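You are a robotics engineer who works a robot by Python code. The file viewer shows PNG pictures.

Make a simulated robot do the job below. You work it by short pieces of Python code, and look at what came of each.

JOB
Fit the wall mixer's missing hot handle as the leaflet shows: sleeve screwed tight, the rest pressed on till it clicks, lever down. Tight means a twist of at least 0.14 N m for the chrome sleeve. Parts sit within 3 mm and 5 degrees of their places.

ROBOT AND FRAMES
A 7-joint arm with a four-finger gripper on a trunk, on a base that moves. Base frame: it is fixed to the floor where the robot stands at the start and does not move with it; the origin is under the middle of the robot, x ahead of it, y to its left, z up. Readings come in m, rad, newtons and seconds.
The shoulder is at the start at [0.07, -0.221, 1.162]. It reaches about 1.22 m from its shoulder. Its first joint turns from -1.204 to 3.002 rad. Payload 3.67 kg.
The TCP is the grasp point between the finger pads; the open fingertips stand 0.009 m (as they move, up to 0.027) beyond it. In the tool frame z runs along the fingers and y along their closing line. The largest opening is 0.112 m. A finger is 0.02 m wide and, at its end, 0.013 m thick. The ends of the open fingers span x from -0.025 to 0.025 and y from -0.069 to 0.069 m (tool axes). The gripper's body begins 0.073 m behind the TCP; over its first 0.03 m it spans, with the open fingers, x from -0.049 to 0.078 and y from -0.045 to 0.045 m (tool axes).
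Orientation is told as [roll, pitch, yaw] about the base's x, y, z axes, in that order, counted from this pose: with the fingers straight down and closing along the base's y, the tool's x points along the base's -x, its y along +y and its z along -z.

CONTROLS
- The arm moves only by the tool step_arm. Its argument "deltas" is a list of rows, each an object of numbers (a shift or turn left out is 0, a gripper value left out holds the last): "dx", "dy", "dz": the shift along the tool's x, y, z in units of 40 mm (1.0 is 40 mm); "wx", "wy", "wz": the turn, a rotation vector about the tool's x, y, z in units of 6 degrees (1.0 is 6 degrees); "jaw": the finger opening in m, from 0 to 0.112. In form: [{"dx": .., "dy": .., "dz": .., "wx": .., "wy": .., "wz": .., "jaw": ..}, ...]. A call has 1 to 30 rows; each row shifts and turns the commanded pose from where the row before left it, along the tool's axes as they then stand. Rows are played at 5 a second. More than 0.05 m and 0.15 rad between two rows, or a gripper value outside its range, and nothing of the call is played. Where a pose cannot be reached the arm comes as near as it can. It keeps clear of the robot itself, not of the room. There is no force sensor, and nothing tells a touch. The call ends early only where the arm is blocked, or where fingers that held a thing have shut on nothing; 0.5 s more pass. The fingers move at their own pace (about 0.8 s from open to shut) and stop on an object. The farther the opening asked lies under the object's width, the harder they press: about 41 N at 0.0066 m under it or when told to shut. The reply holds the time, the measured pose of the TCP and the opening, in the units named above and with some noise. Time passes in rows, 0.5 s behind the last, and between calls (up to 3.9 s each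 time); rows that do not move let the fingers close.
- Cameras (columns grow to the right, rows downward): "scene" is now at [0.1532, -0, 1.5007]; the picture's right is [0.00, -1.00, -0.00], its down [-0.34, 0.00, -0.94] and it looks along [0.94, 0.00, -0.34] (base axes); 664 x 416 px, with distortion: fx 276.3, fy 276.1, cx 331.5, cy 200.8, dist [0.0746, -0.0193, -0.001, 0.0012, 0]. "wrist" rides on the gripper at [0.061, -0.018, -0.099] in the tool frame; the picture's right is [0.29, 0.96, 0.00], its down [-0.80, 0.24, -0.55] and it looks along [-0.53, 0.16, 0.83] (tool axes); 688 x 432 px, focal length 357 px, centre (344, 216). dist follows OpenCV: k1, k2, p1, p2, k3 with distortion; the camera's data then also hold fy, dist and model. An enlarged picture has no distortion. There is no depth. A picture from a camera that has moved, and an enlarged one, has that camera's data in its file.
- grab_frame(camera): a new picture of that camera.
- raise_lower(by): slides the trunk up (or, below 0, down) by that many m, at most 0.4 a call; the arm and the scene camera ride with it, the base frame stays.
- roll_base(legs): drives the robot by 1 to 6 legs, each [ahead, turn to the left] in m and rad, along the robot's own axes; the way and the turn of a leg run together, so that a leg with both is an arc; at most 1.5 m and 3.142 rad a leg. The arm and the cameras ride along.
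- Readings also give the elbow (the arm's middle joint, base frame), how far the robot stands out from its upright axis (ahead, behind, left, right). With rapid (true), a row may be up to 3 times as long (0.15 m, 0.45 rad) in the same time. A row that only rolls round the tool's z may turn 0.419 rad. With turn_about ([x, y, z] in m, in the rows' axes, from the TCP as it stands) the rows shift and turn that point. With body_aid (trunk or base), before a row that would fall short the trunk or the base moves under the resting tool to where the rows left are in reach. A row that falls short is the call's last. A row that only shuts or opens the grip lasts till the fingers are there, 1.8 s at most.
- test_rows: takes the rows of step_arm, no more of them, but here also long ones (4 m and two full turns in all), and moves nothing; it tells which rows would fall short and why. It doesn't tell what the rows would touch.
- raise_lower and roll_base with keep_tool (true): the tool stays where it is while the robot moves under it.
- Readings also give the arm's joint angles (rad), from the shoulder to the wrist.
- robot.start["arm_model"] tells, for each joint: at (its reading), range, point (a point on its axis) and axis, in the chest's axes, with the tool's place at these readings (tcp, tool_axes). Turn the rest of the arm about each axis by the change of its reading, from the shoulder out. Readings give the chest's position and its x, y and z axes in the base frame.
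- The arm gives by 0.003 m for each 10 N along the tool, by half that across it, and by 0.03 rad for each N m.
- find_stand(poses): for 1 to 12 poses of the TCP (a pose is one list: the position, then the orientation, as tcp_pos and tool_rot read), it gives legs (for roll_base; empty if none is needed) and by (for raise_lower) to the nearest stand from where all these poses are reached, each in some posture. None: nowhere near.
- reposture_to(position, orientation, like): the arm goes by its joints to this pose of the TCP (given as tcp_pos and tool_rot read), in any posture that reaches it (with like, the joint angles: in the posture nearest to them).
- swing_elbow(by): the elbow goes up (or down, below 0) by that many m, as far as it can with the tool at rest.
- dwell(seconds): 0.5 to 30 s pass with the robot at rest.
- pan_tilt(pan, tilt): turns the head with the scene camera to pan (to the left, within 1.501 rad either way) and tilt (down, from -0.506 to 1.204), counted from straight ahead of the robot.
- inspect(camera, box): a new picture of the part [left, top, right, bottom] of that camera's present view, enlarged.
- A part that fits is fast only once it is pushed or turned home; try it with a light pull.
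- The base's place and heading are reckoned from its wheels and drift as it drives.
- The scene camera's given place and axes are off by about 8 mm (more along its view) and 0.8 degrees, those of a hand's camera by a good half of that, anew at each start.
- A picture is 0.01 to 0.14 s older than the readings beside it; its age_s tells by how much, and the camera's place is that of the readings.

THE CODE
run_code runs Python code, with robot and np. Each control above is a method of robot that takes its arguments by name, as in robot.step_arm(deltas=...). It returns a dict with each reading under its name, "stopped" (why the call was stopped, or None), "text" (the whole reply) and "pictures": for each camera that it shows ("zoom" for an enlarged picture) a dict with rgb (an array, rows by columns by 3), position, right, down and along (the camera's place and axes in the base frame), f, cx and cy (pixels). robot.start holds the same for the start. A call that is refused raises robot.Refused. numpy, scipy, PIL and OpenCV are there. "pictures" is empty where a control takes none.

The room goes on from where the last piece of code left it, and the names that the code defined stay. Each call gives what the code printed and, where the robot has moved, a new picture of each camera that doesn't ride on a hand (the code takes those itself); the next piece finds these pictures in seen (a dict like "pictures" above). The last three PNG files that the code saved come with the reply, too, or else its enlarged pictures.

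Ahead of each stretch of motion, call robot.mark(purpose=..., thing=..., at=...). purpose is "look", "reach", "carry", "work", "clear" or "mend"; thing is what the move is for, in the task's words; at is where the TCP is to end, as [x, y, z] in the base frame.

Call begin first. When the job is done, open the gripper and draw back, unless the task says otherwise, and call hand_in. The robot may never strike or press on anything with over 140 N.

Request:
begin()

```text
The code runs in /workdir/runs/start0.
t: 0.0
tcp_pos: [0.4684, 0.2638, 1.2773]
tool_rot: [0.001, 0.0, 0.0]
grip_width: 0.1118
joint angles: [2.894, -0.148, 0.944, 1.705, -0.126, -1.175, 0.997]
elbow: [0.2137, -0.1152, 1.65]
trunk travel left (down, up): [-0.61, 0.23]
robot x, y, heading: [0.0032, -0.001, -0.0]
stands out: [0.531, 0.28, 0.344, 0.3]
chest position: [0.0008, 0.0002, 1.1624]
chest axes: [[1.0, 0.0, -0.0001], [0.0, 1.0, 0.0001], [0.0001, -0.0001, 1.0]]
head pan, tilt: [0.0, 0.351]
at 0 s; pictures: scene
```

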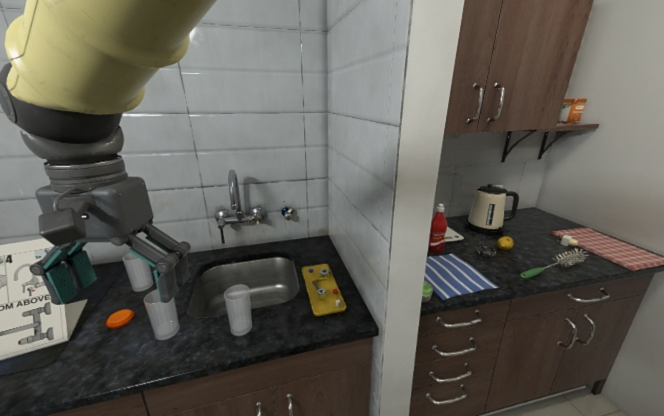

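```python
from PIL import Image
import json
print(robot.start.keys())
print(robot.start['arm_model'])
def save(p,name,scale=1):
    im=Image.fromarray(np.asarray(p['rgb']).astype(np.uint8))
    if scale!=1: im=im.resize((int(im.width*scale),int(im.height*scale)),Image.LANCZOS)
    im.save(name)
def meta(p): return {k:(np.round(v,4).tolist() if isinstance(v,(list,np.ndarray,float)) else v) for k,v in p.items() if k!='rgb'}
print(meta(robot.start['pictures']['scene']))
z1=robot.inspect(camera='scene',box=[195,160,315,250])['pictures']['zoom']; save(z1,'a.png'); print(meta(z1), z1['rgb'].shape)
z2=robot.inspect(camera='scene',box=[275,250,375,325])['pictures']['zoom']; save(z2,'b.png')
z3=robot.inspect(camera='scene',box=[0,230,160,380])['pictures']['zoom']; save(z3,'c.png')
```

```text
dict_keys(['stopped', 'text', 't', 'tcp_pos', 'tool_rot', 'grip_width', 'joint angles', 'elbow', 'trunk travel left (down, up)', 'robot x, y, heading', 'stands out', 'chest position', 'chest axes', 'head pan, tilt', 'pictures', 'arm_model'])
{'at': [2.89341, -0.14853, 0.94492, 1.70519, -0.12514, -1.17408, 0.99658], 'range': [[-1.15192, 2.96706], [-0.40143, 2.56563], [-2.56563, 2.56563], [0.03491, 2.51327], [-2.86234, 2.86234], [-2.00713, 2.00713], [-3.00197, 3.00197]], 'point': [[0.0699, -0.1361, 0.0001], [0.0699, -0.2214, 0.0001], [0.1077, -0.1983, 0.1497], [0.2158, -0.1152, 0.4891], [0.3042, 0.0131, 0.4633], [0.4677, 0.2659, 0.3372], [0.4677, 0.2659, 0.2822]], 'axis': [[0.0, -1.0, 0.0001], [0.9694, 0.0, -0.2455], [0.2428, 0.148, 0.9587], [-0.8069, 0.5793, 0.1149], [0.501, 0.7745, -0.3862], [0.8397, -0.5431, 0.0002], [0.0003, 0.0, -1.0]], 'slides': [False, False, False, False, False, False, False], 'tcp': [0.4678, 0.2659, 0.1157], 'tool_axes': [[-1.0, -0.0001, -0.0003], [-0.0001, 1.0, 0.0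], [0.0003, 0.0, -1.0]]}
{'position': [0.1532, -0.0, 1.5007], 'right': [0.0002, -1.0, -0.0001], 'down': [-0.3433, 0.0, -0.9392], 'along': [0.9392, 0.0002, -0.3433], 'f': 276.3, 'cx': 331.5, 'cy': 200.8, 'fy': 276.1, 'dist': [0.0746, -0.0193, -0.001, 0.0012, 0.0], 'model': 'radial', 'age_s': 0.048}
{'position': [0.1532, -0.0, 1.5007], 'right': [0.0002, -1.0, -0.0001], 'down': [-0.3433, 0.0, -0.9392], 'along': [0.9392, 0.0002, -0.3433], 'f': 1275.0, 'cx': 680.2, 'cy': 188.0, 'age_s': 0.048} (415, 664, 3)
at 0 s; pictures: a.png, b.png, c.png
```

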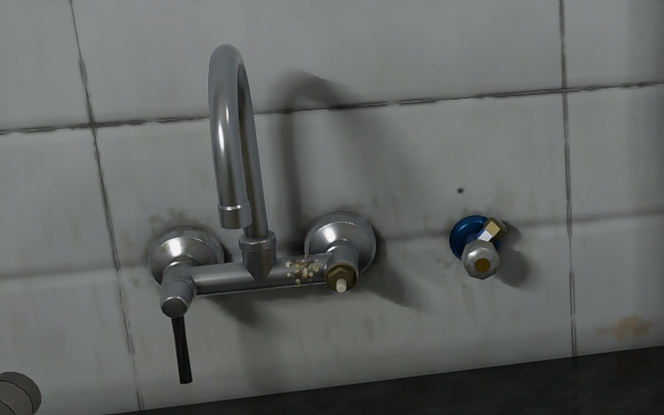

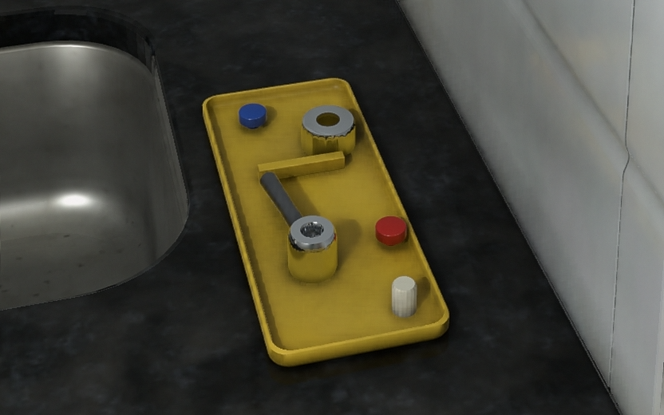

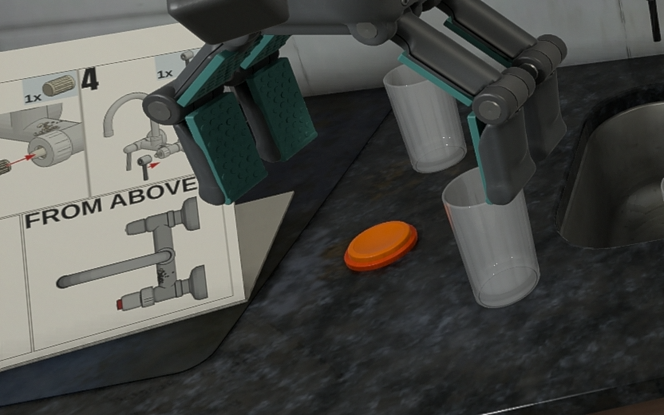

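```python
r=robot.grab_frame(camera='wrist'); w=r['pictures']['wrist']; save(w,'a.png',1.5); print(meta(w)); print(r['text'])
```

```text
{'position': [0.4089, 0.2476, 1.3786], 'right': [-0.2881, 0.9576, 0.0002], 'down': [0.7982, 0.24, 0.5526], 'along': [0.5292, 0.1593, -0.8335], 'f': 357.1, 'cx': 344.0, 'cy': 216.0, 'age_s': 0.045}
taken
at 0 s; pictures: a.png
```

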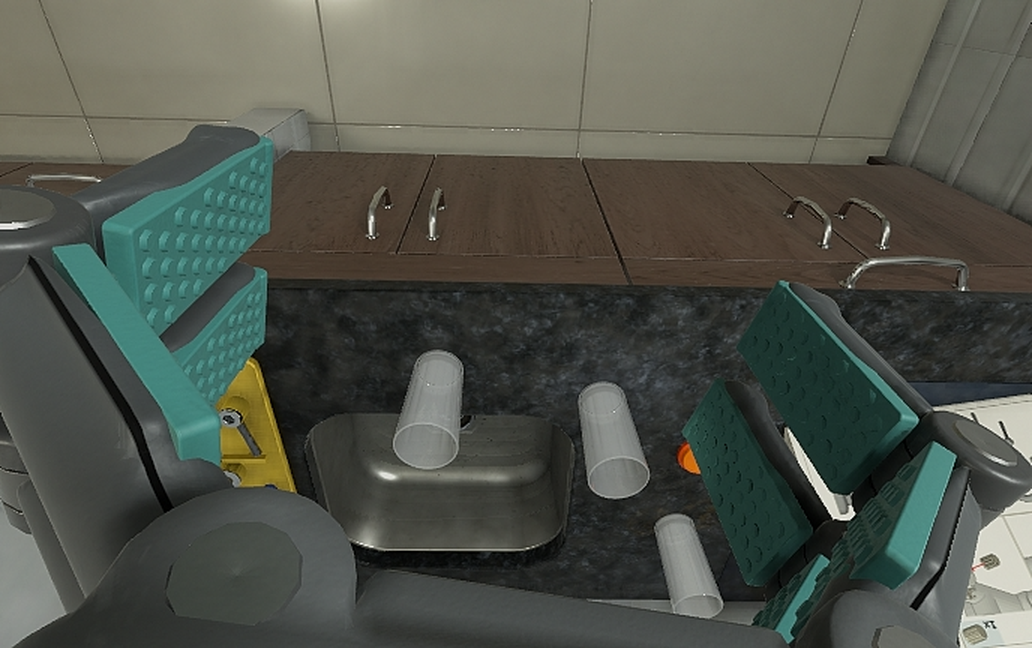

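```python
S0=robot.start['pictures']['scene']; W0=w; Z_mix0=z1; Z_tray0=z2
robot.mark(purpose='look',thing='leaflet',at=robot.start['tcp_pos'])
r=robot.pan_tilt(pan=0.75,tilt=0.45); print(r['text'])
```

```text
t: 1.5
tcp_pos: [0.4684, 0.2638, 1.2773]
tool_rot: [0.001, 0.0, 0.0]
grip_width: 0.1118
joint angles: [2.894, -0.148, 0.944, 1.705, -0.126, -1.175, 0.997]
elbow: [0.2137, -0.1152, 1.65]
trunk travel left (down, up): [-0.61, 0.23]
robot x, y, heading: [0.0032, -0.001, -0.0]
stands out: [0.531, 0.28, 0.344, 0.3]
chest position: [0.0008, 0.0003, 1.1624]
chest axes: [[1.0, 0.0, -0.0001], [0.0, 1.0, 0.0], [0.0001, 0.0, 1.0]]
head pan, tilt: [0.75, 0.45]
at 2 s; pictures: scene
```

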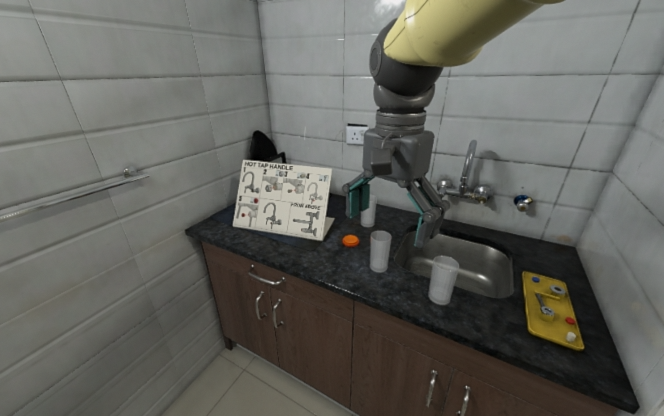

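```python
S1=seen['scene']; print(meta(S1))
z=robot.inspect(camera='scene',box=[222,152,342,245])['pictures']['zoom']; save(z,'a.png',2)
z=robot.inspect(camera='scene',box=[232,160,290,205])['pictures']['zoom']; save(z,'b.png',2)
z=robot.inspect(camera='scene',box=[276,163,336,208])['pictures']['zoom']; save(z,'c.png',2)
```

```text
{'position': [0.1243, 0.0691, 1.4905], 'right': [0.682, -0.7314, -0.0001], 'down': [-0.3179, -0.2962, -0.9007], 'along': [0.6587, 0.6143, -0.4345], 'f': 276.3, 'cx': 331.5, 'cy': 200.8, 'fy': 276.1, 'dist': [0.0746, -0.0193, -0.001, 0.0012, 0.0], 'model': 'radial', 'age_s': 0.041}
at 2 s; pictures: a.png, b.png, c.png
```

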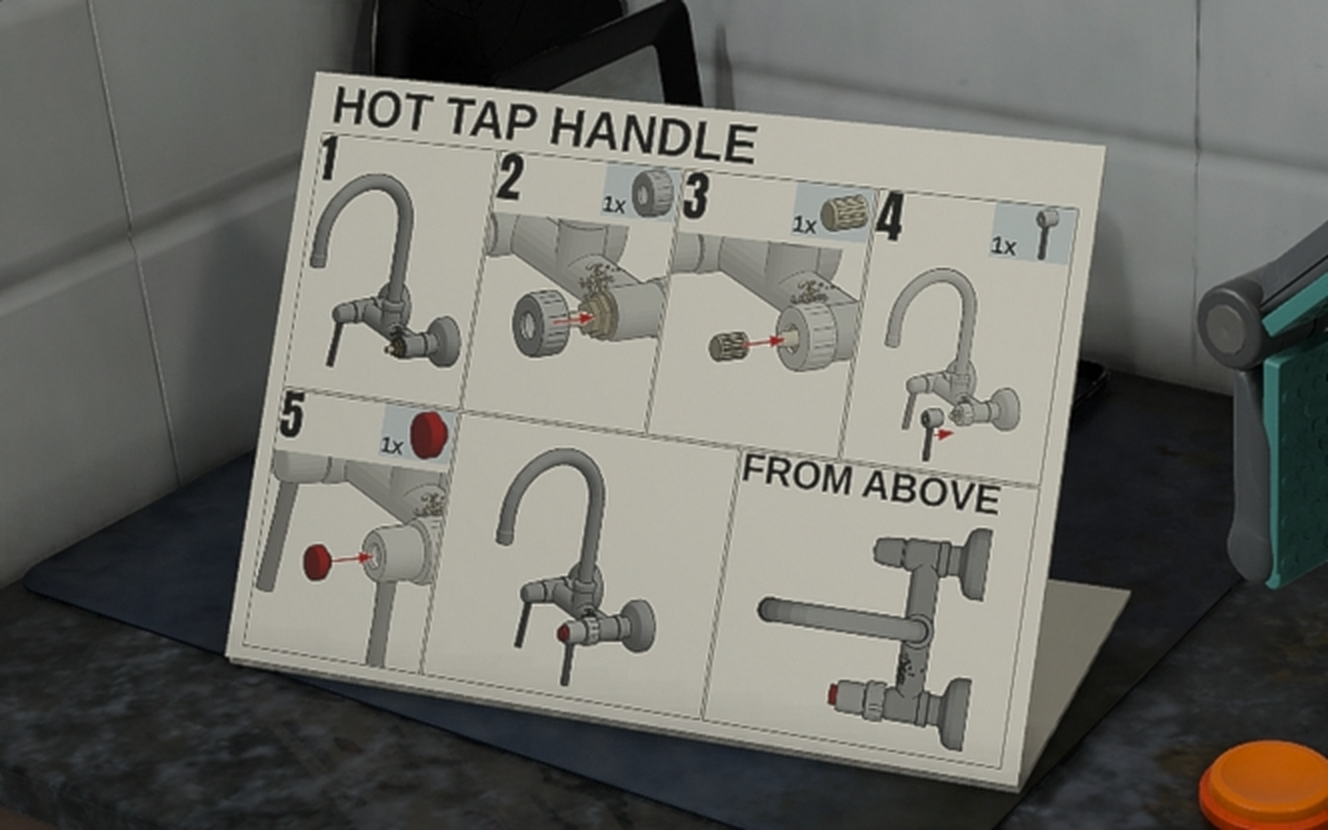

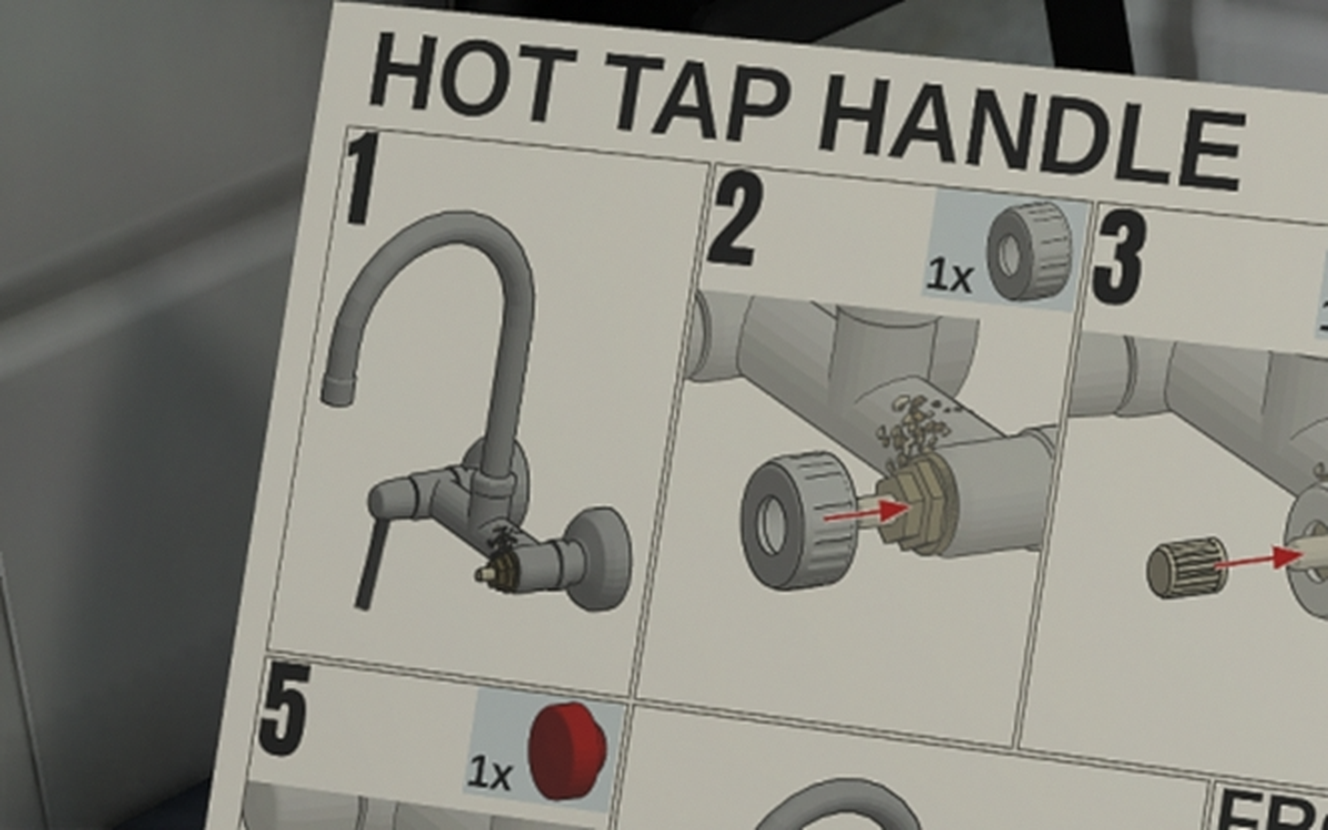

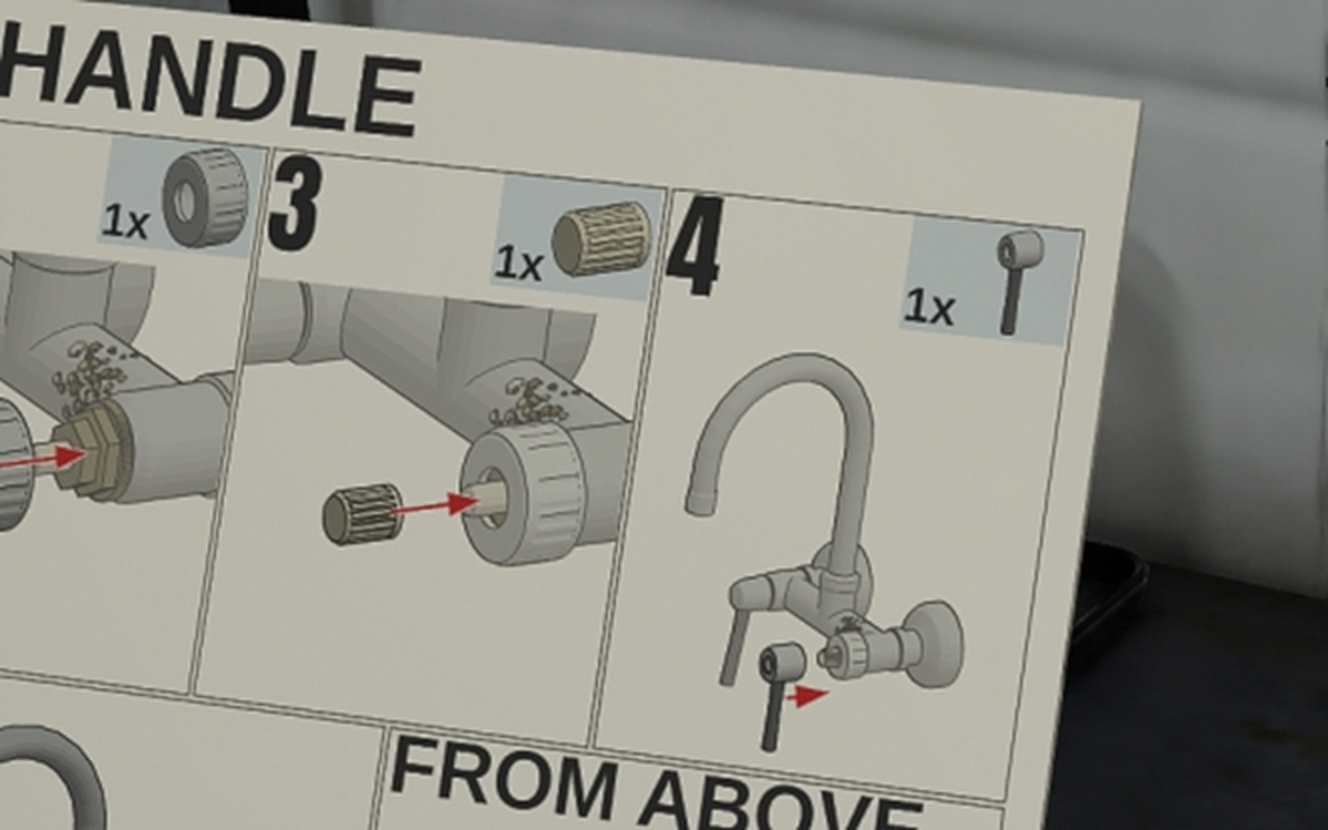

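```python
z=robot.inspect(camera='scene',box=[228,192,288,234])['pictures']['zoom']; save(z,'a.png',2)
z=robot.inspect(camera='scene',box=[276,198,336,243])['pictures']['zoom']; save(z,'b.png',2); Z_above=z
Z_mix1=robot.inspect(camera='scene',box=[425,160,545,230])['pictures']['zoom']; 
Z_tray1=robot.inspect(camera='scene',box=[500,262,610,358])['pictures']['zoom']; 
im=Image.new('RGB',(1328,415)); im.paste(Image.fromarray(Z_mix1['rgb']),(0,0)); im.paste(Image.fromarray(Z_tray1['rgb']),(664,0)); im.save('c.png')
print(meta(Z_mix1),meta(Z_tray1),Z_mix1['rgb'].shape)
```

```text
{'position': [0.1243, 0.0691, 1.4905], 'right': [0.682, -0.7314, -0.0001], 'down': [-0.3179, -0.2962, -0.9007], 'along': [0.6587, 0.6143, -0.4345], 'f': 1621.0, 'cx': -542.9, 'cy': 240.8, 'age_s': 0.041} {'position': [0.1243, 0.0691, 1.4905], 'right': [0.682, -0.7314, -0.0001], 'down': [-0.3179, -0.2962, -0.9007], 'along': [0.6587, 0.6143, -0.4345], 'f': 1230.8, 'cx': -615.5, 'cy': -259.7, 'age_s': 0.041} (415, 664, 3)
at 2 s; pictures: a.png, b.png, c.png
```

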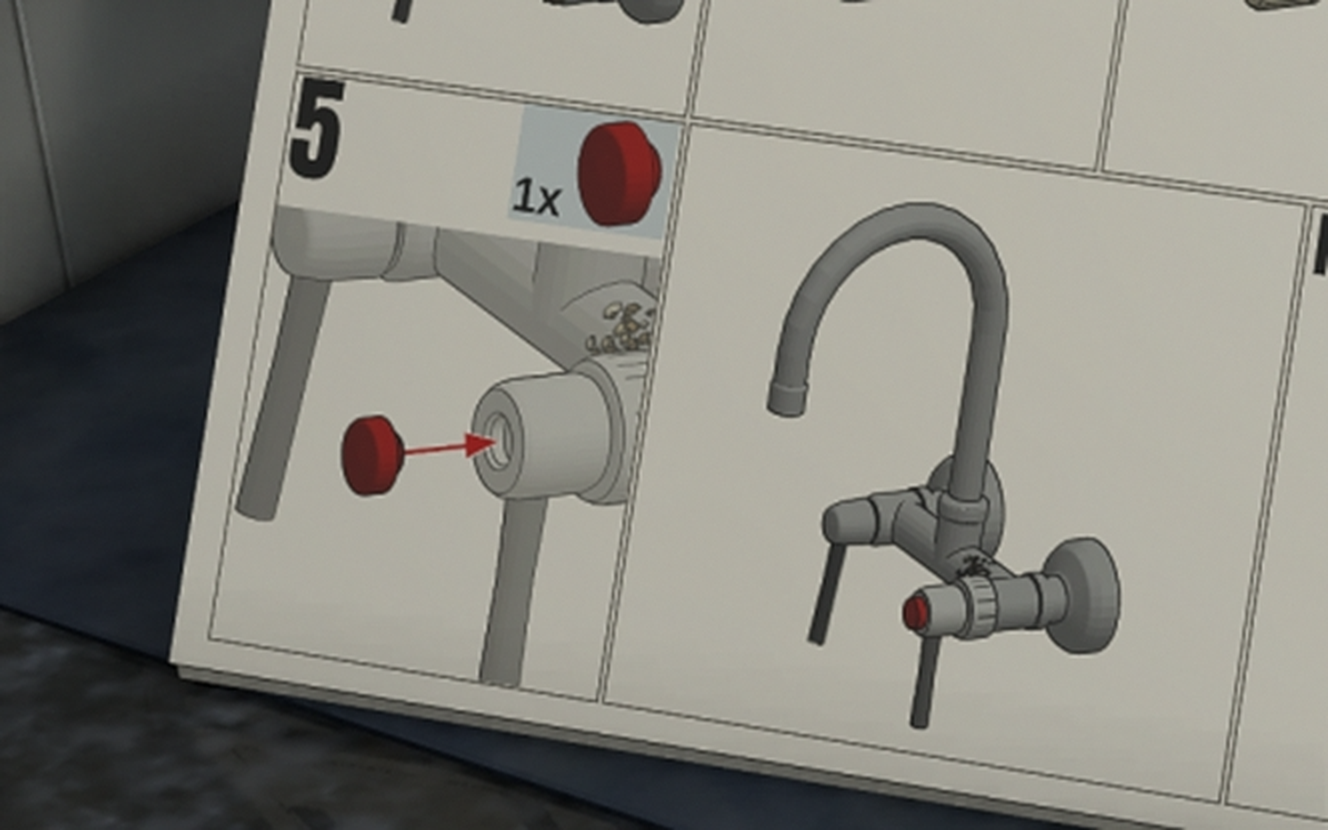

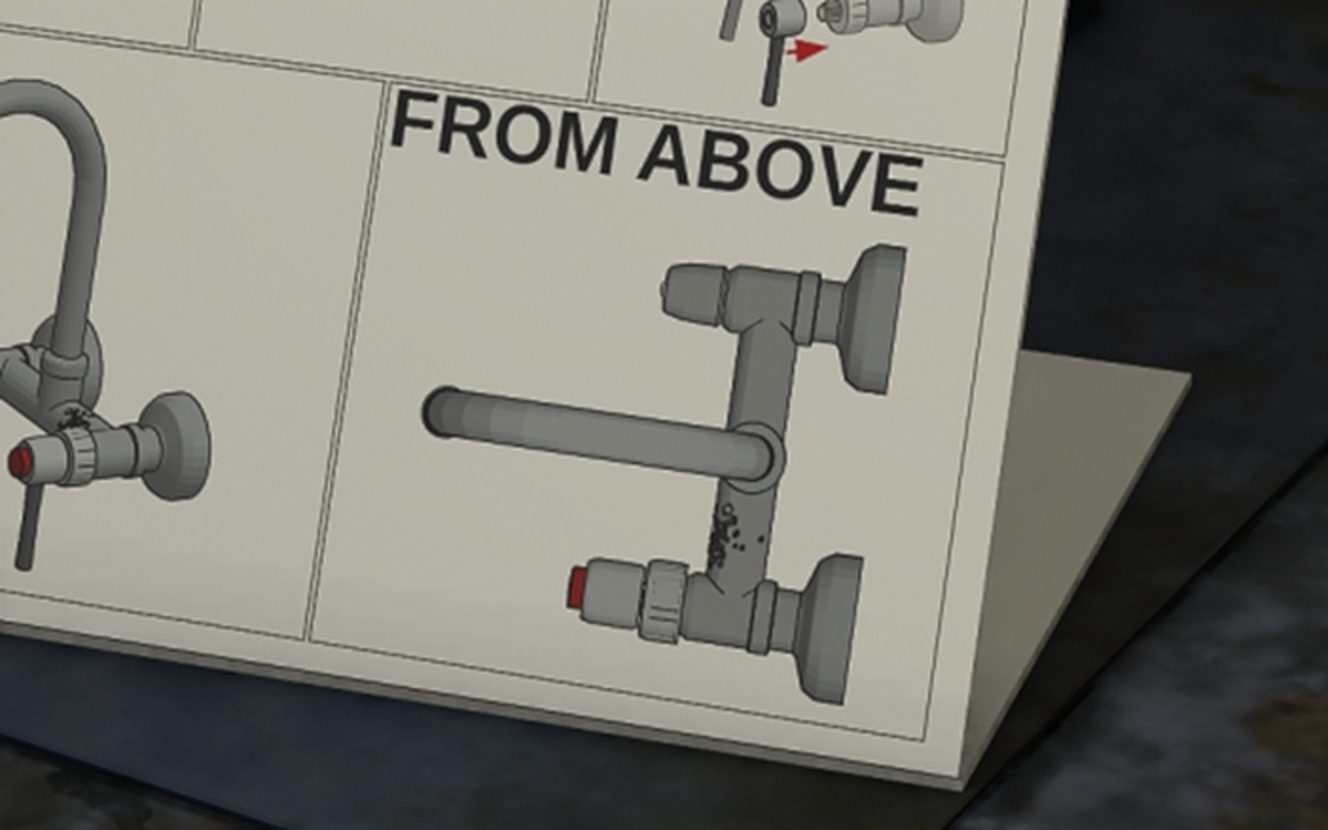

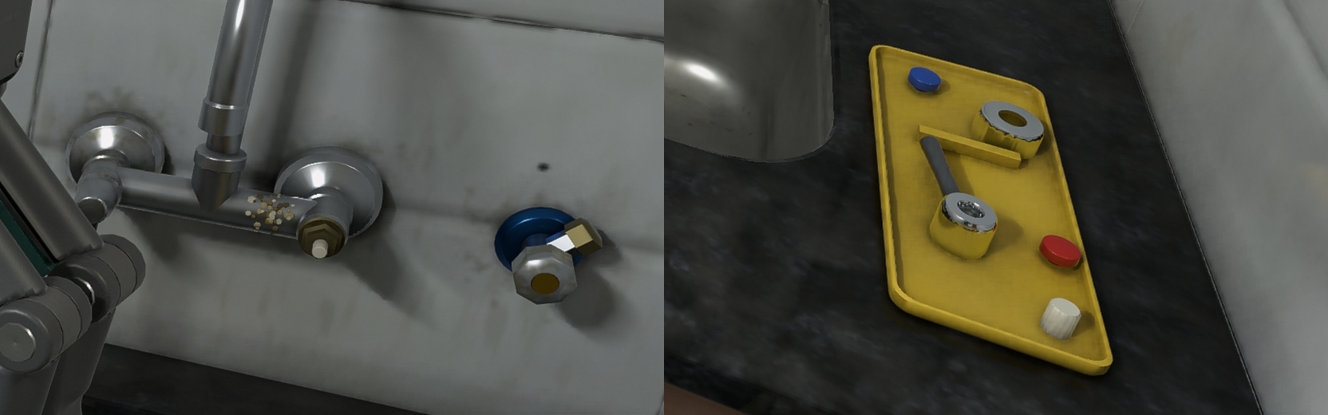

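```python
import cv2
from scipy.spatial.transform import Rotation as Rot
from scipy.optimize import least_squares
np.set_printoptions(precision=4,suppress=True,linewidth=150)
def camR(p): return np.array([p['right'],p['down'],p['along']],float).T
def ray(p,u,v):
    fy=p.get('fy',p['f'])
    if p.get('dist') is not None:
        K=np.array([[p['f'],0,p['cx']],[0,fy,p['cy']],[0,0,1.]])
        x,y=cv2.undistortPoints(np.array([[[u,v]]],float),K,np.array(p['dist'],float))[0,0]
    else: x,y=(u-p['cx'])/p['f'],(v-p['cy'])/fy
    d=camR(p)@np.array([x,y,1.]); return np.array(p['position'],float),d/np.linalg.norm(d)
def proj(p,X):
    X=np.atleast_2d(X); c=(X-np.array(p['position']))@camR(p)
    fy=p.get('fy',p['f'])
    if p.get('dist') is not None:
        K=np.array([[p['f'],0,p['cx']],[0,fy,p['cy']],[0,0,1.]])
        return cv2.projectPoints(c,np.zeros(3),np.zeros(3),K,np.array(p['dist'],float))[0][:,0].squeeze()
    return np.stack([p['f']*c[:,0]/c[:,2]+p['cx'],fy*c[:,1]/c[:,2]+p['cy']],1).squeeze()
def tri(*obs):
    A=np.zeros((3,3));b=np.zeros(3);rs=[]
    for p,u,v in obs:
        o,d=ray(p,u,v);M=np.eye(3)-np.outer(d,d);A+=M;b+=M@o;rs.append((o,M))
    X=np.linalg.solve(A,b); return X,[round(float(np.linalg.norm(M@(X-o))),4) for o,M in rs]
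def onz(p,u,v,z):
    o,d=ray(p,u,v); return o+d*(z-o[2])/d[2]
print('hub',tri((W0,231/1.5,419/1.5),(Z_tray0,312,232),(Z_tray1,970-664,211)))
print('hub',tri((Z_tray0,312,232),(Z_tray1,970-664,211)))
print('orange',tri((W0,692/1.5,458/1.5),(S0,120,318),(S1,351,240)))
print('stem',tri((Z_mix0,341,288),(Z_mix1,319.5,251)))
print('valve',tri((Z_mix0,482,265),(Z_mix1,545,283)))
for zc in (0.88,0.9,0.92):
    a,b,c,d=[onz(S0,*q,zc) for q in [(378,334),(130,387),(329,236),(190,252)]]
    print(zc,a,b,c,d,np.degrees(np.arctan2(*(b-a)[[1,0]])),np.degrees(np.arctan2(*(d-c)[[1,0]])),np.degrees(np.arctan2(*(c-a)[[1,0]])))
```

```text
hub (array([0.9822, 0.0331, 0.856 ]), [0.0082, 0.0064, 0.0034])
hub (array([0.9155, 0.0338, 0.9018]), [0.0003, 0.0003])
orange (array([0.8918, 0.6694, 0.8381]), [0.0118, 0.0094, 0.0034])
stem (array([1.1792, 0.2998, 1.0334]), [0.0016, 0.0016])
valve (array([1.2532, 0.1867, 1.0227]), [0.0011, 0.0011])
0.88 [ 0.7639 -0.1298  0.88  ] [0.6232 0.4561 0.88  ] [1.3538 0.0124 0.88  ] [1.2105 0.6074 0.88  ] 103.49722380002035 103.54708094064874 13.551112548617246
0.9 [ 0.7442 -0.1256  0.9   ] [0.6081 0.4414 0.9   ] [1.3151 0.012  0.9   ] [1.1764 0.5878 0.9   ] 103.49722380002035 103.54708094064874 13.55111254861725
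0.92 [ 0.7245 -0.1214  0.92  ] [0.5929 0.4267 0.92  ] [1.2764 0.0116 0.92  ] [1.1423 0.5682 0.92  ] 103.49722380002034 103.54708094064874 13.551112548617247
at 2 s; pictures: none, as the robot has not moved
```

```python
AM=robot.start['arm_model']
q_at=np.array(AM['at']);PT=np.array(AM['point']);AX=np.array(AM['axis']);AX/=np.linalg.norm(AX,axis=1)[:,None];RNG=np.array(AM['range'])
T0R=np.array(AM['tool_axes']).T; T0p=np.array(AM['tcp'])
def fk(q,allp=False):
    R=np.eye(3);t=np.zeros(3);pts=[]
    for i in range(7):
        pts.append(R@PT[i]+t)
        Ri=Rot.from_rotvec(AX[i]*(q[i]-q_at[i])).as_matrix()
        t=R@(PT[i]-Ri@PT[i])+t; R=R@Ri
    if allp: return R@T0p+t,R@T0R,np.array(pts)
    return R@T0p+t,R@T0R
RD=np.diag([-1.,1,-1])
def rpy2R(rpy): return Rot.from_euler('xyz',rpy).as_matrix()@RD
def R2rpy(R): return Rot.from_matrix(R@RD.T).as_euler('xyz')
print(np.linalg.norm(PT[3]-PT[1]),np.linalg.norm(PT[5]-PT[3]),np.linalg.norm(T0p-PT[5]))
za=robot.inspect(camera='wrist',box=[200,80,460,340])['pictures']['zoom']; save(za,'a.png',1.5)
zb=robot.inspect(camera='scene',box=[330,190,520,416])['pictures']['zoom']; save(zb,'b.png',1.5)
zc=robot.inspect(camera='wrist',box=[115,235,230,335])['pictures']['zoom']; save(zc,'c.png',1.5)
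print(meta(za),meta(zb),meta(zc))
```

```text
0.5212353115436443 0.48141918324886057 0.2215000225733623
{'position': [0.4089, 0.2477, 1.3786], 'right': [-0.2881, 0.9576, 0.0002], 'down': [0.7981, 0.24, 0.5526], 'along': [0.5292, 0.1593, -0.8335], 'f': 593.3, 'cx': 367.3, 'cy': 226.0, 'age_s': 0.038} {'position': [0.1243, 0.0691, 1.4905], 'right': [0.682, -0.7314, -0.0001], 'down': [-0.3179, -0.2962, -0.9007], 'along': [0.6587, 0.6143, -0.4345], 'f': 523.1, 'cx': 160.4, 'cy': 20.4, 'age_s': 0.041} {'position': [0.4089, 0.2477, 1.3786], 'right': [-0.2881, 0.9576, 0.0002], 'down': [0.7981, 0.24, 0.5526], 'along': [0.5292, 0.1593, -0.8335], 'f': 1542.7, 'cx': 1084.9, 'cy': -82.1, 'age_s': 0.038}
at 2 s; pictures: a.png, b.png, c.png
```

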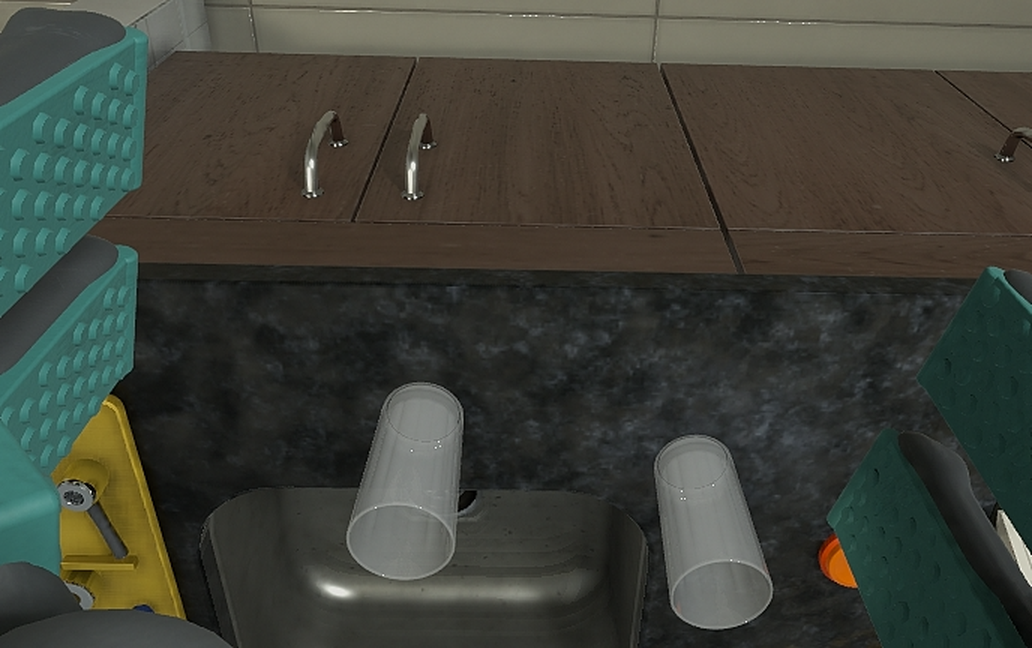

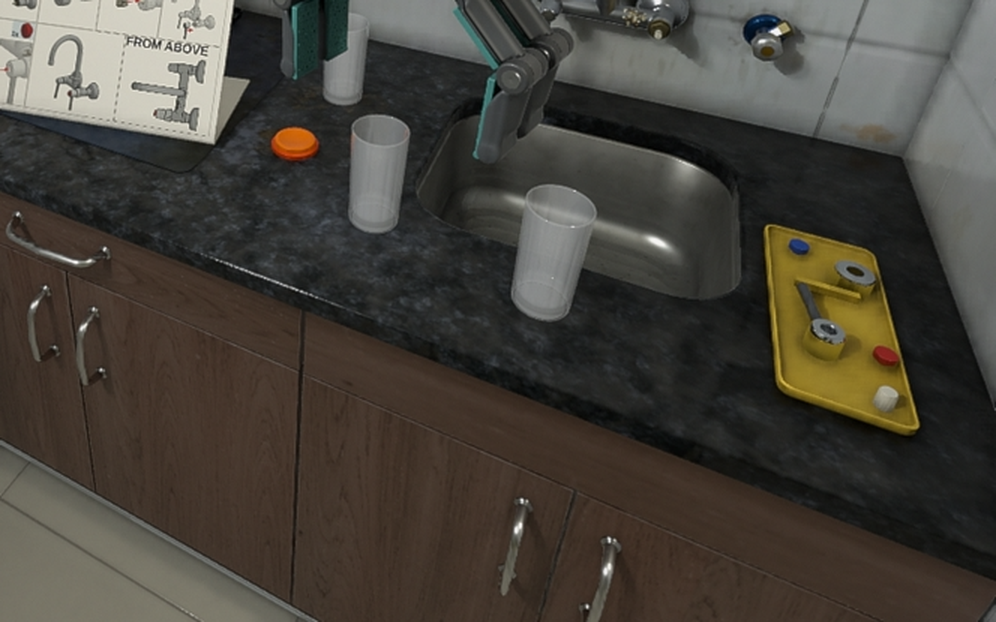

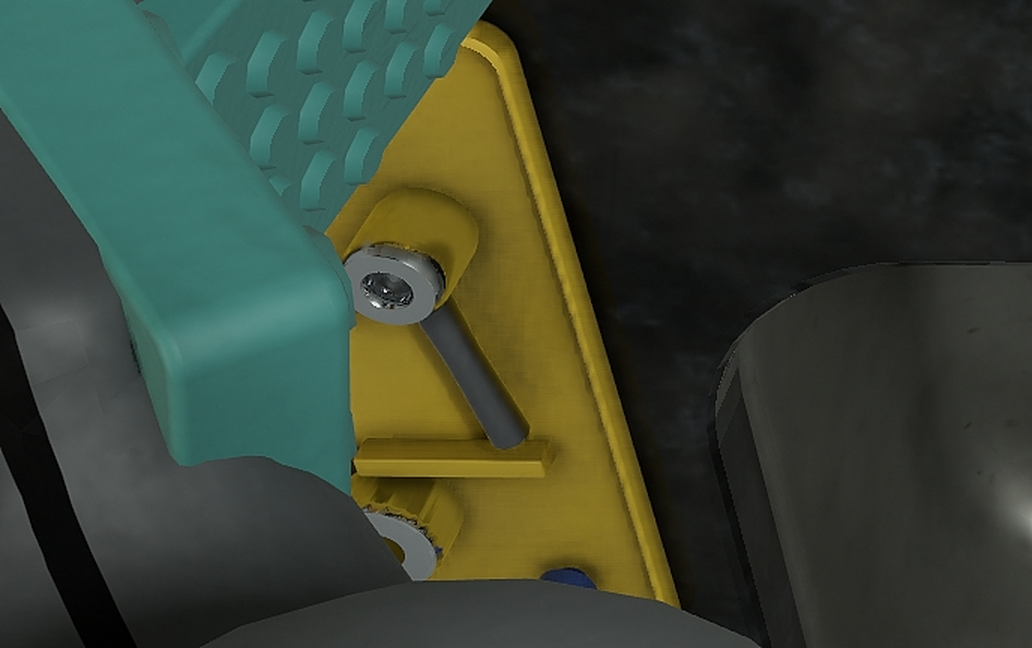

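```python
k=1/1.5
OBS={
'hub':[(zc,386*k,289*k,'w'),(Z_tray0,312,232,'s'),(Z_tray1,306,211,'s')],
'g1top':[(za,401*k,542*k,'w'),(zb,560*k,206*k,'s')],
'g2top':[(za,722*k,594*k,'w'),(zb,380*k,130*k,'s')],
'seam':[(za,355*k,221*k,'w'),(zb,574*k,490*k,'s')],
'seam2':[(za,725*k,230*k,'w'),(zb,301*k,373*k,'s')],
'h1':[(za,312*k,193*k,'w'),(zb,611*k,545*k,'s')],
'h2':[(za,412*k,196*k,'w'),(zb,523*k,506*k,'s')],
'bot':[(za,661*k,64*k,'w'),(zb,292*k,606*k,'s')],
'stem':[(Z_mix0,341,288,'s'),(Z_mix1,319.5,251,'s')],
'valve':[(Z_mix0,482,265,'s'),(Z_mix1,545,283,'s')],
'sleeve':[(Z_tray0,328,120,'s'),(Z_tray1,1012-664,118,'s')],
'adapter':[(Z_tray0,403.5,283,'s'),(Z_tray1,1064-664,307,'s')],
'red':[(Z_tray0,391,225,'s'),(Z_tray1,1061-664,247,'s')],
}
def adj(p,e):
    q=dict(p);R=camR(p);R2=R@Rot.from_rotvec(e[3:6]).as_matrix()
    q['position']=np.array(p['position'])+R@e[:3];q['right'],q['down'],q['along']=R2.T;return q
names=list(OBS)
def res(x):
    E={'s':x[:6],'w':x[6:12]};r=[x[:3]/0.006,x[3:6]/0.009,x[6:9]/0.003,x[9:12]/0.005]
    for i,n in enumerate(names):
        X=x[12+3*i:15+3*i]
        for p,u,v,c in OBS[n]: r.append((proj(adj(p,E[c]),X)-[u,v])/1.0)
    return np.concatenate(r)
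x0=np.concatenate([np.zeros(12)]+[tri(*[o[:3] for o in OBS[n]])[0] for n in names])
s=least_squares(res,x0);print(s.cost,s.x[:12])
sd=np.sqrt(np.diag(np.linalg.inv(s.jac.T@s.jac)))
Es=s.x[:6]
P0={n:s.x[12+3*i:15+3*i] for i,n in enumerate(names)}
zc_=P0['hub'][2]-0.032
a,b,c,d=[onz(adj(S0,Es),*q,zc_) for q in [(378,334),(130,387),(329,236),(190,252)]]
print(zc_,a,b,c,d,np.degrees(np.arctan2(*(b-a)[[1,0]])),np.degrees(np.arctan2(*(d-c)[[1,0]])),np.degrees(np.arctan2(*(c-a)[[1,0]])))
th=np.radians(13.5);RW=Rot.from_euler('z',th).as_matrix()
for i,n in enumerate(names): print(n,P0[n],sd[12+3*i:15+3*i],'wall frame',RW.T@P0[n])
print([RW.T@v for v in (a,b,c,d)])
```

```text
5.3480728998577245 [ 0.0048 -0.0053  0.0012  0.0027 -0.0055  0.0017  0.0004 -0.0011  0.0005  0.0043  0.0055  0.0064]
0.8382853390906447 [ 0.8161 -0.1392  0.8383] [0.6631 0.4923 0.8383] [1.4549 0.0169 0.8383] [1.3002 0.6607 0.8383] 103.61996557164878 103.51560186596068 13.731750056473258
hub [0.9686 0.037  0.8703] [0.0096 0.0037 0.0059] wall frame [ 0.9505 -0.1901  0.8703]
g1top [0.8383 0.2794 0.9726] [0.0098 0.004  0.0076] wall frame [0.8804 0.0759 0.9726]
g2top [0.805  0.4832 0.9936] [0.0141 0.0095 0.0123] wall frame [0.8955 0.2819 0.9936]
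seam [0.7824 0.1865 0.6696] [0.0087 0.0036 0.0102] wall frame [ 0.8043 -0.0013  0.6696]
seam2 [0.6967 0.4996 0.6743] [0.0086 0.0079 0.0132] wall frame [0.7941 0.3232 0.6743]
h1 [0.7954 0.139  0.6111] [0.0092 0.0035 0.0112] wall frame [ 0.8059 -0.0505  0.6111]
h2 [0.7723 0.2289 0.6102] [0.0091 0.004  0.0118] wall frame [0.8044 0.0423 0.6102]
bot [0.6987 0.5007 0.166 ] [0.0117 0.0103 0.0286] wall frame [0.7963 0.3238 0.166 ]
stem [1.237  0.3175 1.0161] [0.0241 0.0072 0.0114] wall frame [1.2769 0.02   1.0161]
valve [1.3221 0.1999 1.0015] [0.025  0.006  0.0112] wall frame [ 1.3322 -0.1143  1.0015]
sleeve [1.1059 0.0311 0.8598] [0.0188 0.0043 0.0115] wall frame [ 1.0826 -0.2279  0.8598]
adapter [ 0.9421 -0.0204  0.8525] [0.0151 0.0038 0.011 ] wall frame [ 0.9113 -0.2398  0.8525]
red [ 1.0065 -0.0133  0.8458] [0.0166 0.004  0.0114] wall frame [ 0.9756 -0.2479  0.8458]
[array([ 0.761 , -0.3259,  0.8383]), array([0.7597, 0.3239, 0.8383]), array([ 1.4187, -0.3232,  0.8383]), array([1.4185, 0.3389, 0.8383])]
at 2 s; pictures: none, as the robot has not moved
```

```python
def Rz(a): return Rot.from_euler('z',a).as_matrix()
R_down=RD.copy()                      # wall frame: camera toward the robot
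R_hor=Rot.from_euler('y',-np.pi/2).as_matrix()@RD   # fingers toward the wall, camera below
print(R_hor)
def w2b(p,R): return list(RW@np.array(p))+list(R2rpy(RW@R))
poses=[w2b([1.083,-0.228,0.855],R_down),w2b([0.911,-0.24,0.855],R_down),w2b([1.30,0.02,1.015],R_hor),w2b([1.22,0.02,1.015],R_hor@Rz(np.pi))]
r=robot.find_stand(poses=poses);print(r['text'])
r=robot.test_rows(deltas=[dict(dx=-5,dy=-5,dz=2)]);print(r['text'],r.keys())
# pillar's front edges
for uv in [(403,130),(383,380),(447,130),(408,400)]:
    o,d=ray(adj(S0,Es),*uv);o=RW.T@o;d=RW.T@d
    print(uv,o+d*(-0.325-o[1])/d[1], o+d*(0.72-o[0])/d[0])
for uv in [(186,231),(262,200)]:
    print(RW.T@onz(adj(S1,Es),*uv,0.838))
```

```text
[[-0.  0.  1.]
 [ 0.  1.  0.]
 [-1.  0. -0.]]
code9:7: UserWarning: Gimbal lock detected. Setting third angle to zero since it is not possible to uniquely determine all angles.
  poses=[w2b([1.083,-0.228,0.855],R_down),w2b([0.911,-0.24,0.855],R_down),w2b([1.30,0.02,1.015],R_hor),w2b([1.22,0.02,1.015],R_hor@Rz(np.pi))]
legs: [[0.0, 0.244], [0.3092, 0.0], [0.0, -0.244]]
by: 0.0
every row is in reach dict_keys(['stopped', 'text', 'every row is in reach', 'pictures'])
(403, 130) [ 0.7029 -0.325   1.4447] [ 0.72   -0.3338  1.4428]
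(383, 380) [ 0.7081 -0.325   0.7212] [ 0.72   -0.3311  0.7044]
(447, 130) [ 0.5559 -0.325   1.458 ] [ 0.72   -0.4399  1.4389]
(408, 400) [ 0.5751 -0.325   0.8263] [ 0.72   -0.422   0.5944]
[0.7463 1.1266 0.838 ]
[1.1522 1.0581 0.838 ]
at 2 s; pictures: scene
```

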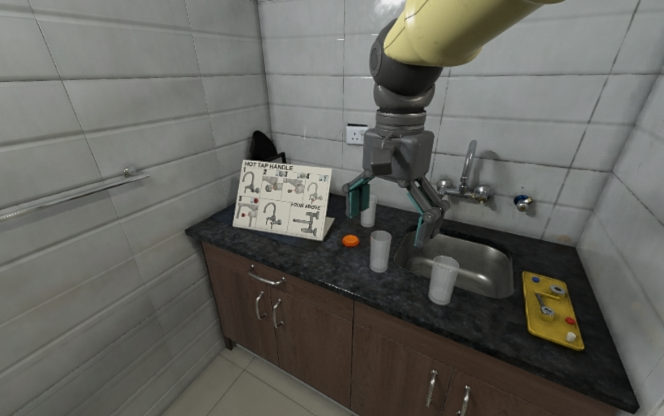

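```python
import warnings; warnings.filterwarnings('ignore')
SH=PT[1].copy();L1=np.linalg.norm(PT[3]-PT[1]);L2=np.linalg.norm(PT[5]-PT[3]);L3=0.2215
for q in ([0,0,0,0,0,0,0],[1.57,0,0,0,0,0,0],[0,1.57,0,0,0,0,0],[0,0,0,1.57,0,0,0],[0,0,1,1.57,0,0,0]):
    p,R,pts=fk(np.array(q,float),True);print(q,pts[3],pts[5],p,R.T.round(2).tolist())
def jac(q):
    R=np.eye(3);t=np.zeros(3);P=[];A=[]
    for i in range(7):
        P.append(R@PT[i]+t);A.append(R@AX[i])
        Ri=cv2.Rodrigues(AX[i]*(q[i]-q_at[i]))[0]
        t=R@(PT[i]-Ri@PT[i])+t; R=R@Ri
    p=R@T0p+t;P=np.array(P);A=np.array(A)
    return p,R@T0R,np.vstack([np.cross(A,p-P).T,A.T]),P,A
p,R,J,P,A=jac(np.zeros(7));print(P,A)
```

```text
[0, 0, 0, 0, 0, 0, 0] [ 0.0335 -0.2216 -0.5198] [ 0.0702 -0.2216 -0.9999] [ 0.0702 -0.2216 -1.2214] [[-1.0, 0.0, -0.0], [0.0, 1.0, -0.0], [0.0, -0.0, -1.0]]
[1.57, 0, 0, 0, 0, 0, 0] [ 0.5898 -0.2215 -0.0367] [ 1.0699 -0.2215 -0.0004] [ 1.2914 -0.2215 -0.0005] [[-0.0, -0.0, -1.0], [0.0, 1.0, -0.0], [1.0, -0.0, -0.0]]
[0, 1.57, 0, 0, 0, 0, 0] [ 0.0334 -0.7414 -0.0001] [ 0.07   -1.2214 -0.0005] [ 0.07   -1.4429 -0.0007] [[-1.0, 0.0, -0.0], [0.0, 0.0, -1.0], [-0.0, -1.0, -0.0]]
[0, 0, 0, 1.57, 0, 0, 0] [ 0.0335 -0.2216 -0.5198] [-0.4465 -0.2215 -0.5569] [-0.668  -0.2215 -0.5571] [[-0.0, 0.0, 1.0], [0.0, 1.0, -0.0], [-1.0, 0.0, -0.0]]
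[0, 0, 1, 1.57, 0, 0, 0] [ 0.0502 -0.1908 -0.5198] [-0.209   0.2132 -0.5569] [-0.3287  0.3996 -0.5572] [[-0.0, 0.0, 1.0], [0.84, 0.54, 0.0], [-0.54, 0.84, -0.0]]
[[ 0.0699 -0.1361  0.0001]
 [ 0.0699 -0.2214  0.0001]
 [ 0.07   -0.2214 -0.1559]
 [ 0.0335 -0.2216 -0.5198]
 [ 0.0702 -0.2216 -0.6735]
 [ 0.0702 -0.2216 -0.9999]
 [ 0.0702 -0.2216 -1.0549]] [[ 0.     -1.      0.0001]
 [-1.      0.     -0.0001]
 [ 0.0001 -0.0002 -1.    ]
 [ 0.      1.     -0.0002]
 [ 0.0001 -0.0001 -1.    ]
 [-0.0001 -1.      0.0001]
 [ 0.0001 -0.0002 -1.    ]]
at 2 s; pictures: none, as the robot has not moved
```

```python
def simlegs(legs,st=(0.0032,-0.001,0.)):
    x,y,h=st
    for a,t in legs:
        for _ in range(200):
            h+=t/400;x+=a/200*np.cos(h);y+=a/200*np.sin(h);h+=t/400
    return np.array([x,y,h])
goal=RW@np.array([0.31,0.19,0]);goal[2]=th
s=least_squares(lambda z: simlegs([[0.07,z[0]],[z[1],0],[0.09,z[2]]])-goal,[0.9,0.2,-0.7])
legs=[[0.07,float(s.x[0])],[float(s.x[1]),0.0],[0.09,float(s.x[2])]];print(legs)
robot.mark(purpose='reach',thing='chrome sleeve',at=(np.array([goal[0],goal[1],0])+RW@np.array([0.465,0.265,1.277])).tolist())
r=robot.roll_base(legs=legs);print(r['text'])
robot.mark(purpose='look',thing='wall mixer and parts',at=r['tcp_pos'])
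r=robot.pan_tilt(pan=-0.42,tilt=0.62);print(r['text']);last=r
```

```text
[[0.07, 0.9681068551077303], [0.2148240467594886, 0.0], [0.09, -0.7324874060864287]]
t: 7.8
tcp_pos: [0.6372, 0.6298, 1.2773]
tool_rot: [0.0, 0.001, 0.238]
grip_width: 0.1118
joint angles: [2.894, -0.15, 0.944, 1.705, -0.124, -1.175, 0.997]
elbow: [0.4847, 0.1989, 1.6511]
trunk travel left (down, up): [-0.61, 0.23]
robot x, y, heading: [0.2447, 0.2611, 0.24]
stands out: [0.532, 0.28, 0.344, 0.3]
chest position: [0.2477, 0.2595, 1.1625]
chest axes: [[0.9718, 0.2359, -0.0004], [-0.2359, 0.9718, 0.0002], [0.0004, -0.0001, 1.0]]
head pan, tilt: [0.75, 0.45]
t: 9.6
tcp_pos: [0.6384, 0.628, 1.2776]
tool_rot: [0.0, 0.001, 0.24]
grip_width: 0.1118
joint angles: [2.894, -0.15, 0.944, 1.705, -0.124, -1.175, 0.995]
elbow: [0.4811, 0.198, 1.6502]
trunk travel left (down, up): [-0.61, 0.23]
robot x, y, heading: [0.2445, 0.261, 0.242]
stands out: [0.531, 0.28, 0.344, 0.3]
chest position: [0.2473, 0.2595, 1.1625]
chest axes: [[0.9717, 0.2364, -0.0001], [-0.2364, 0.9717, 0.0001], [0.0001, 0.0, 1.0]]
head pan, tilt: [-0.421, 0.62]
at 10 s; pictures: scene
```

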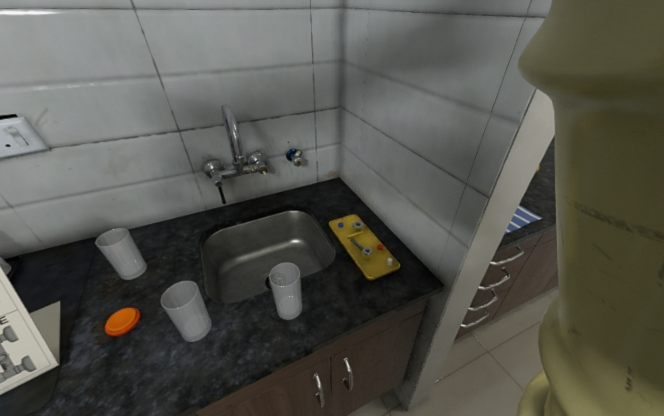

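```python
S2=seen['scene'];print(meta(S2))
def zoom(cam,box):
    r=robot.inspect(camera=cam,box=[float(b) for b in box]);return r['pictures']['zoom']
Z_mix2=zoom('scene',[195,135,310,207]);save(Z_mix2,'a.png',2)
Z_tray2=zoom('scene',[310,210,420,282]);save(Z_tray2,'b.png',2)
r=robot.grab_frame(camera='wrist');W2=r['pictures']['wrist'];save(W2,'c.png',1.5);print(r.keys())
for p in (Z_mix2,Z_tray2,W2):print(meta(p))
print(W2['position'],last['tcp_pos'],last['tool_rot'],last['joint angles'])
```

```text
{'position': [0.3891, 0.2543, 1.4736], 'right': [-0.1815, -0.9834, 0.0], 'down': [-0.5716, 0.1055, -0.8137], 'along': [0.8002, -0.1477, -0.5813], 'f': 276.3, 'cx': 331.5, 'cy': 200.8, 'fy': 276.1, 'dist': [0.0746, -0.0193, -0.001, 0.0012, 0.0], 'model': 'radial', 'age_s': 0.026}
dict_keys(['stopped', 'text', 'taken', 'pictures'])
{'position': [0.3891, 0.2543, 1.4736], 'right': [-0.1815, -0.9834, 0.0], 'down': [-0.5716, 0.1055, -0.8137], 'along': [0.8002, -0.1477, -0.5813], 'f': 1597.7, 'cx': 782.6, 'cy': 379.0, 'age_s': 0.026}
{'position': [0.3891, 0.2543, 1.4736], 'right': [-0.1815, -0.9834, 0.0], 'down': [-0.5716, 0.1055, -0.8137], 'along': [0.8002, -0.1477, -0.5813], 'f': 1599.5, 'cx': 140.0, 'cy': -52.9, 'age_s': 0.026}
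{'position': [0.5836, 0.5969, 1.3772], 'right': [-0.5067, 0.8621, -0.0001], 'down': [0.7175, 0.4218, 0.5544], 'along': [0.478, 0.2809, -0.8323], 'f': 357.1, 'cx': 344.0, 'cy': 216.0, 'age_s': 0.023}
[0.5836 0.5969 1.3772] [0.6384, 0.628, 1.2776] [0.0, 0.001, 0.24] [2.894, -0.15, 0.944, 1.705, -0.124, -1.175, 0.995]
at 10 s; pictures: a.png, b.png, c.png
```

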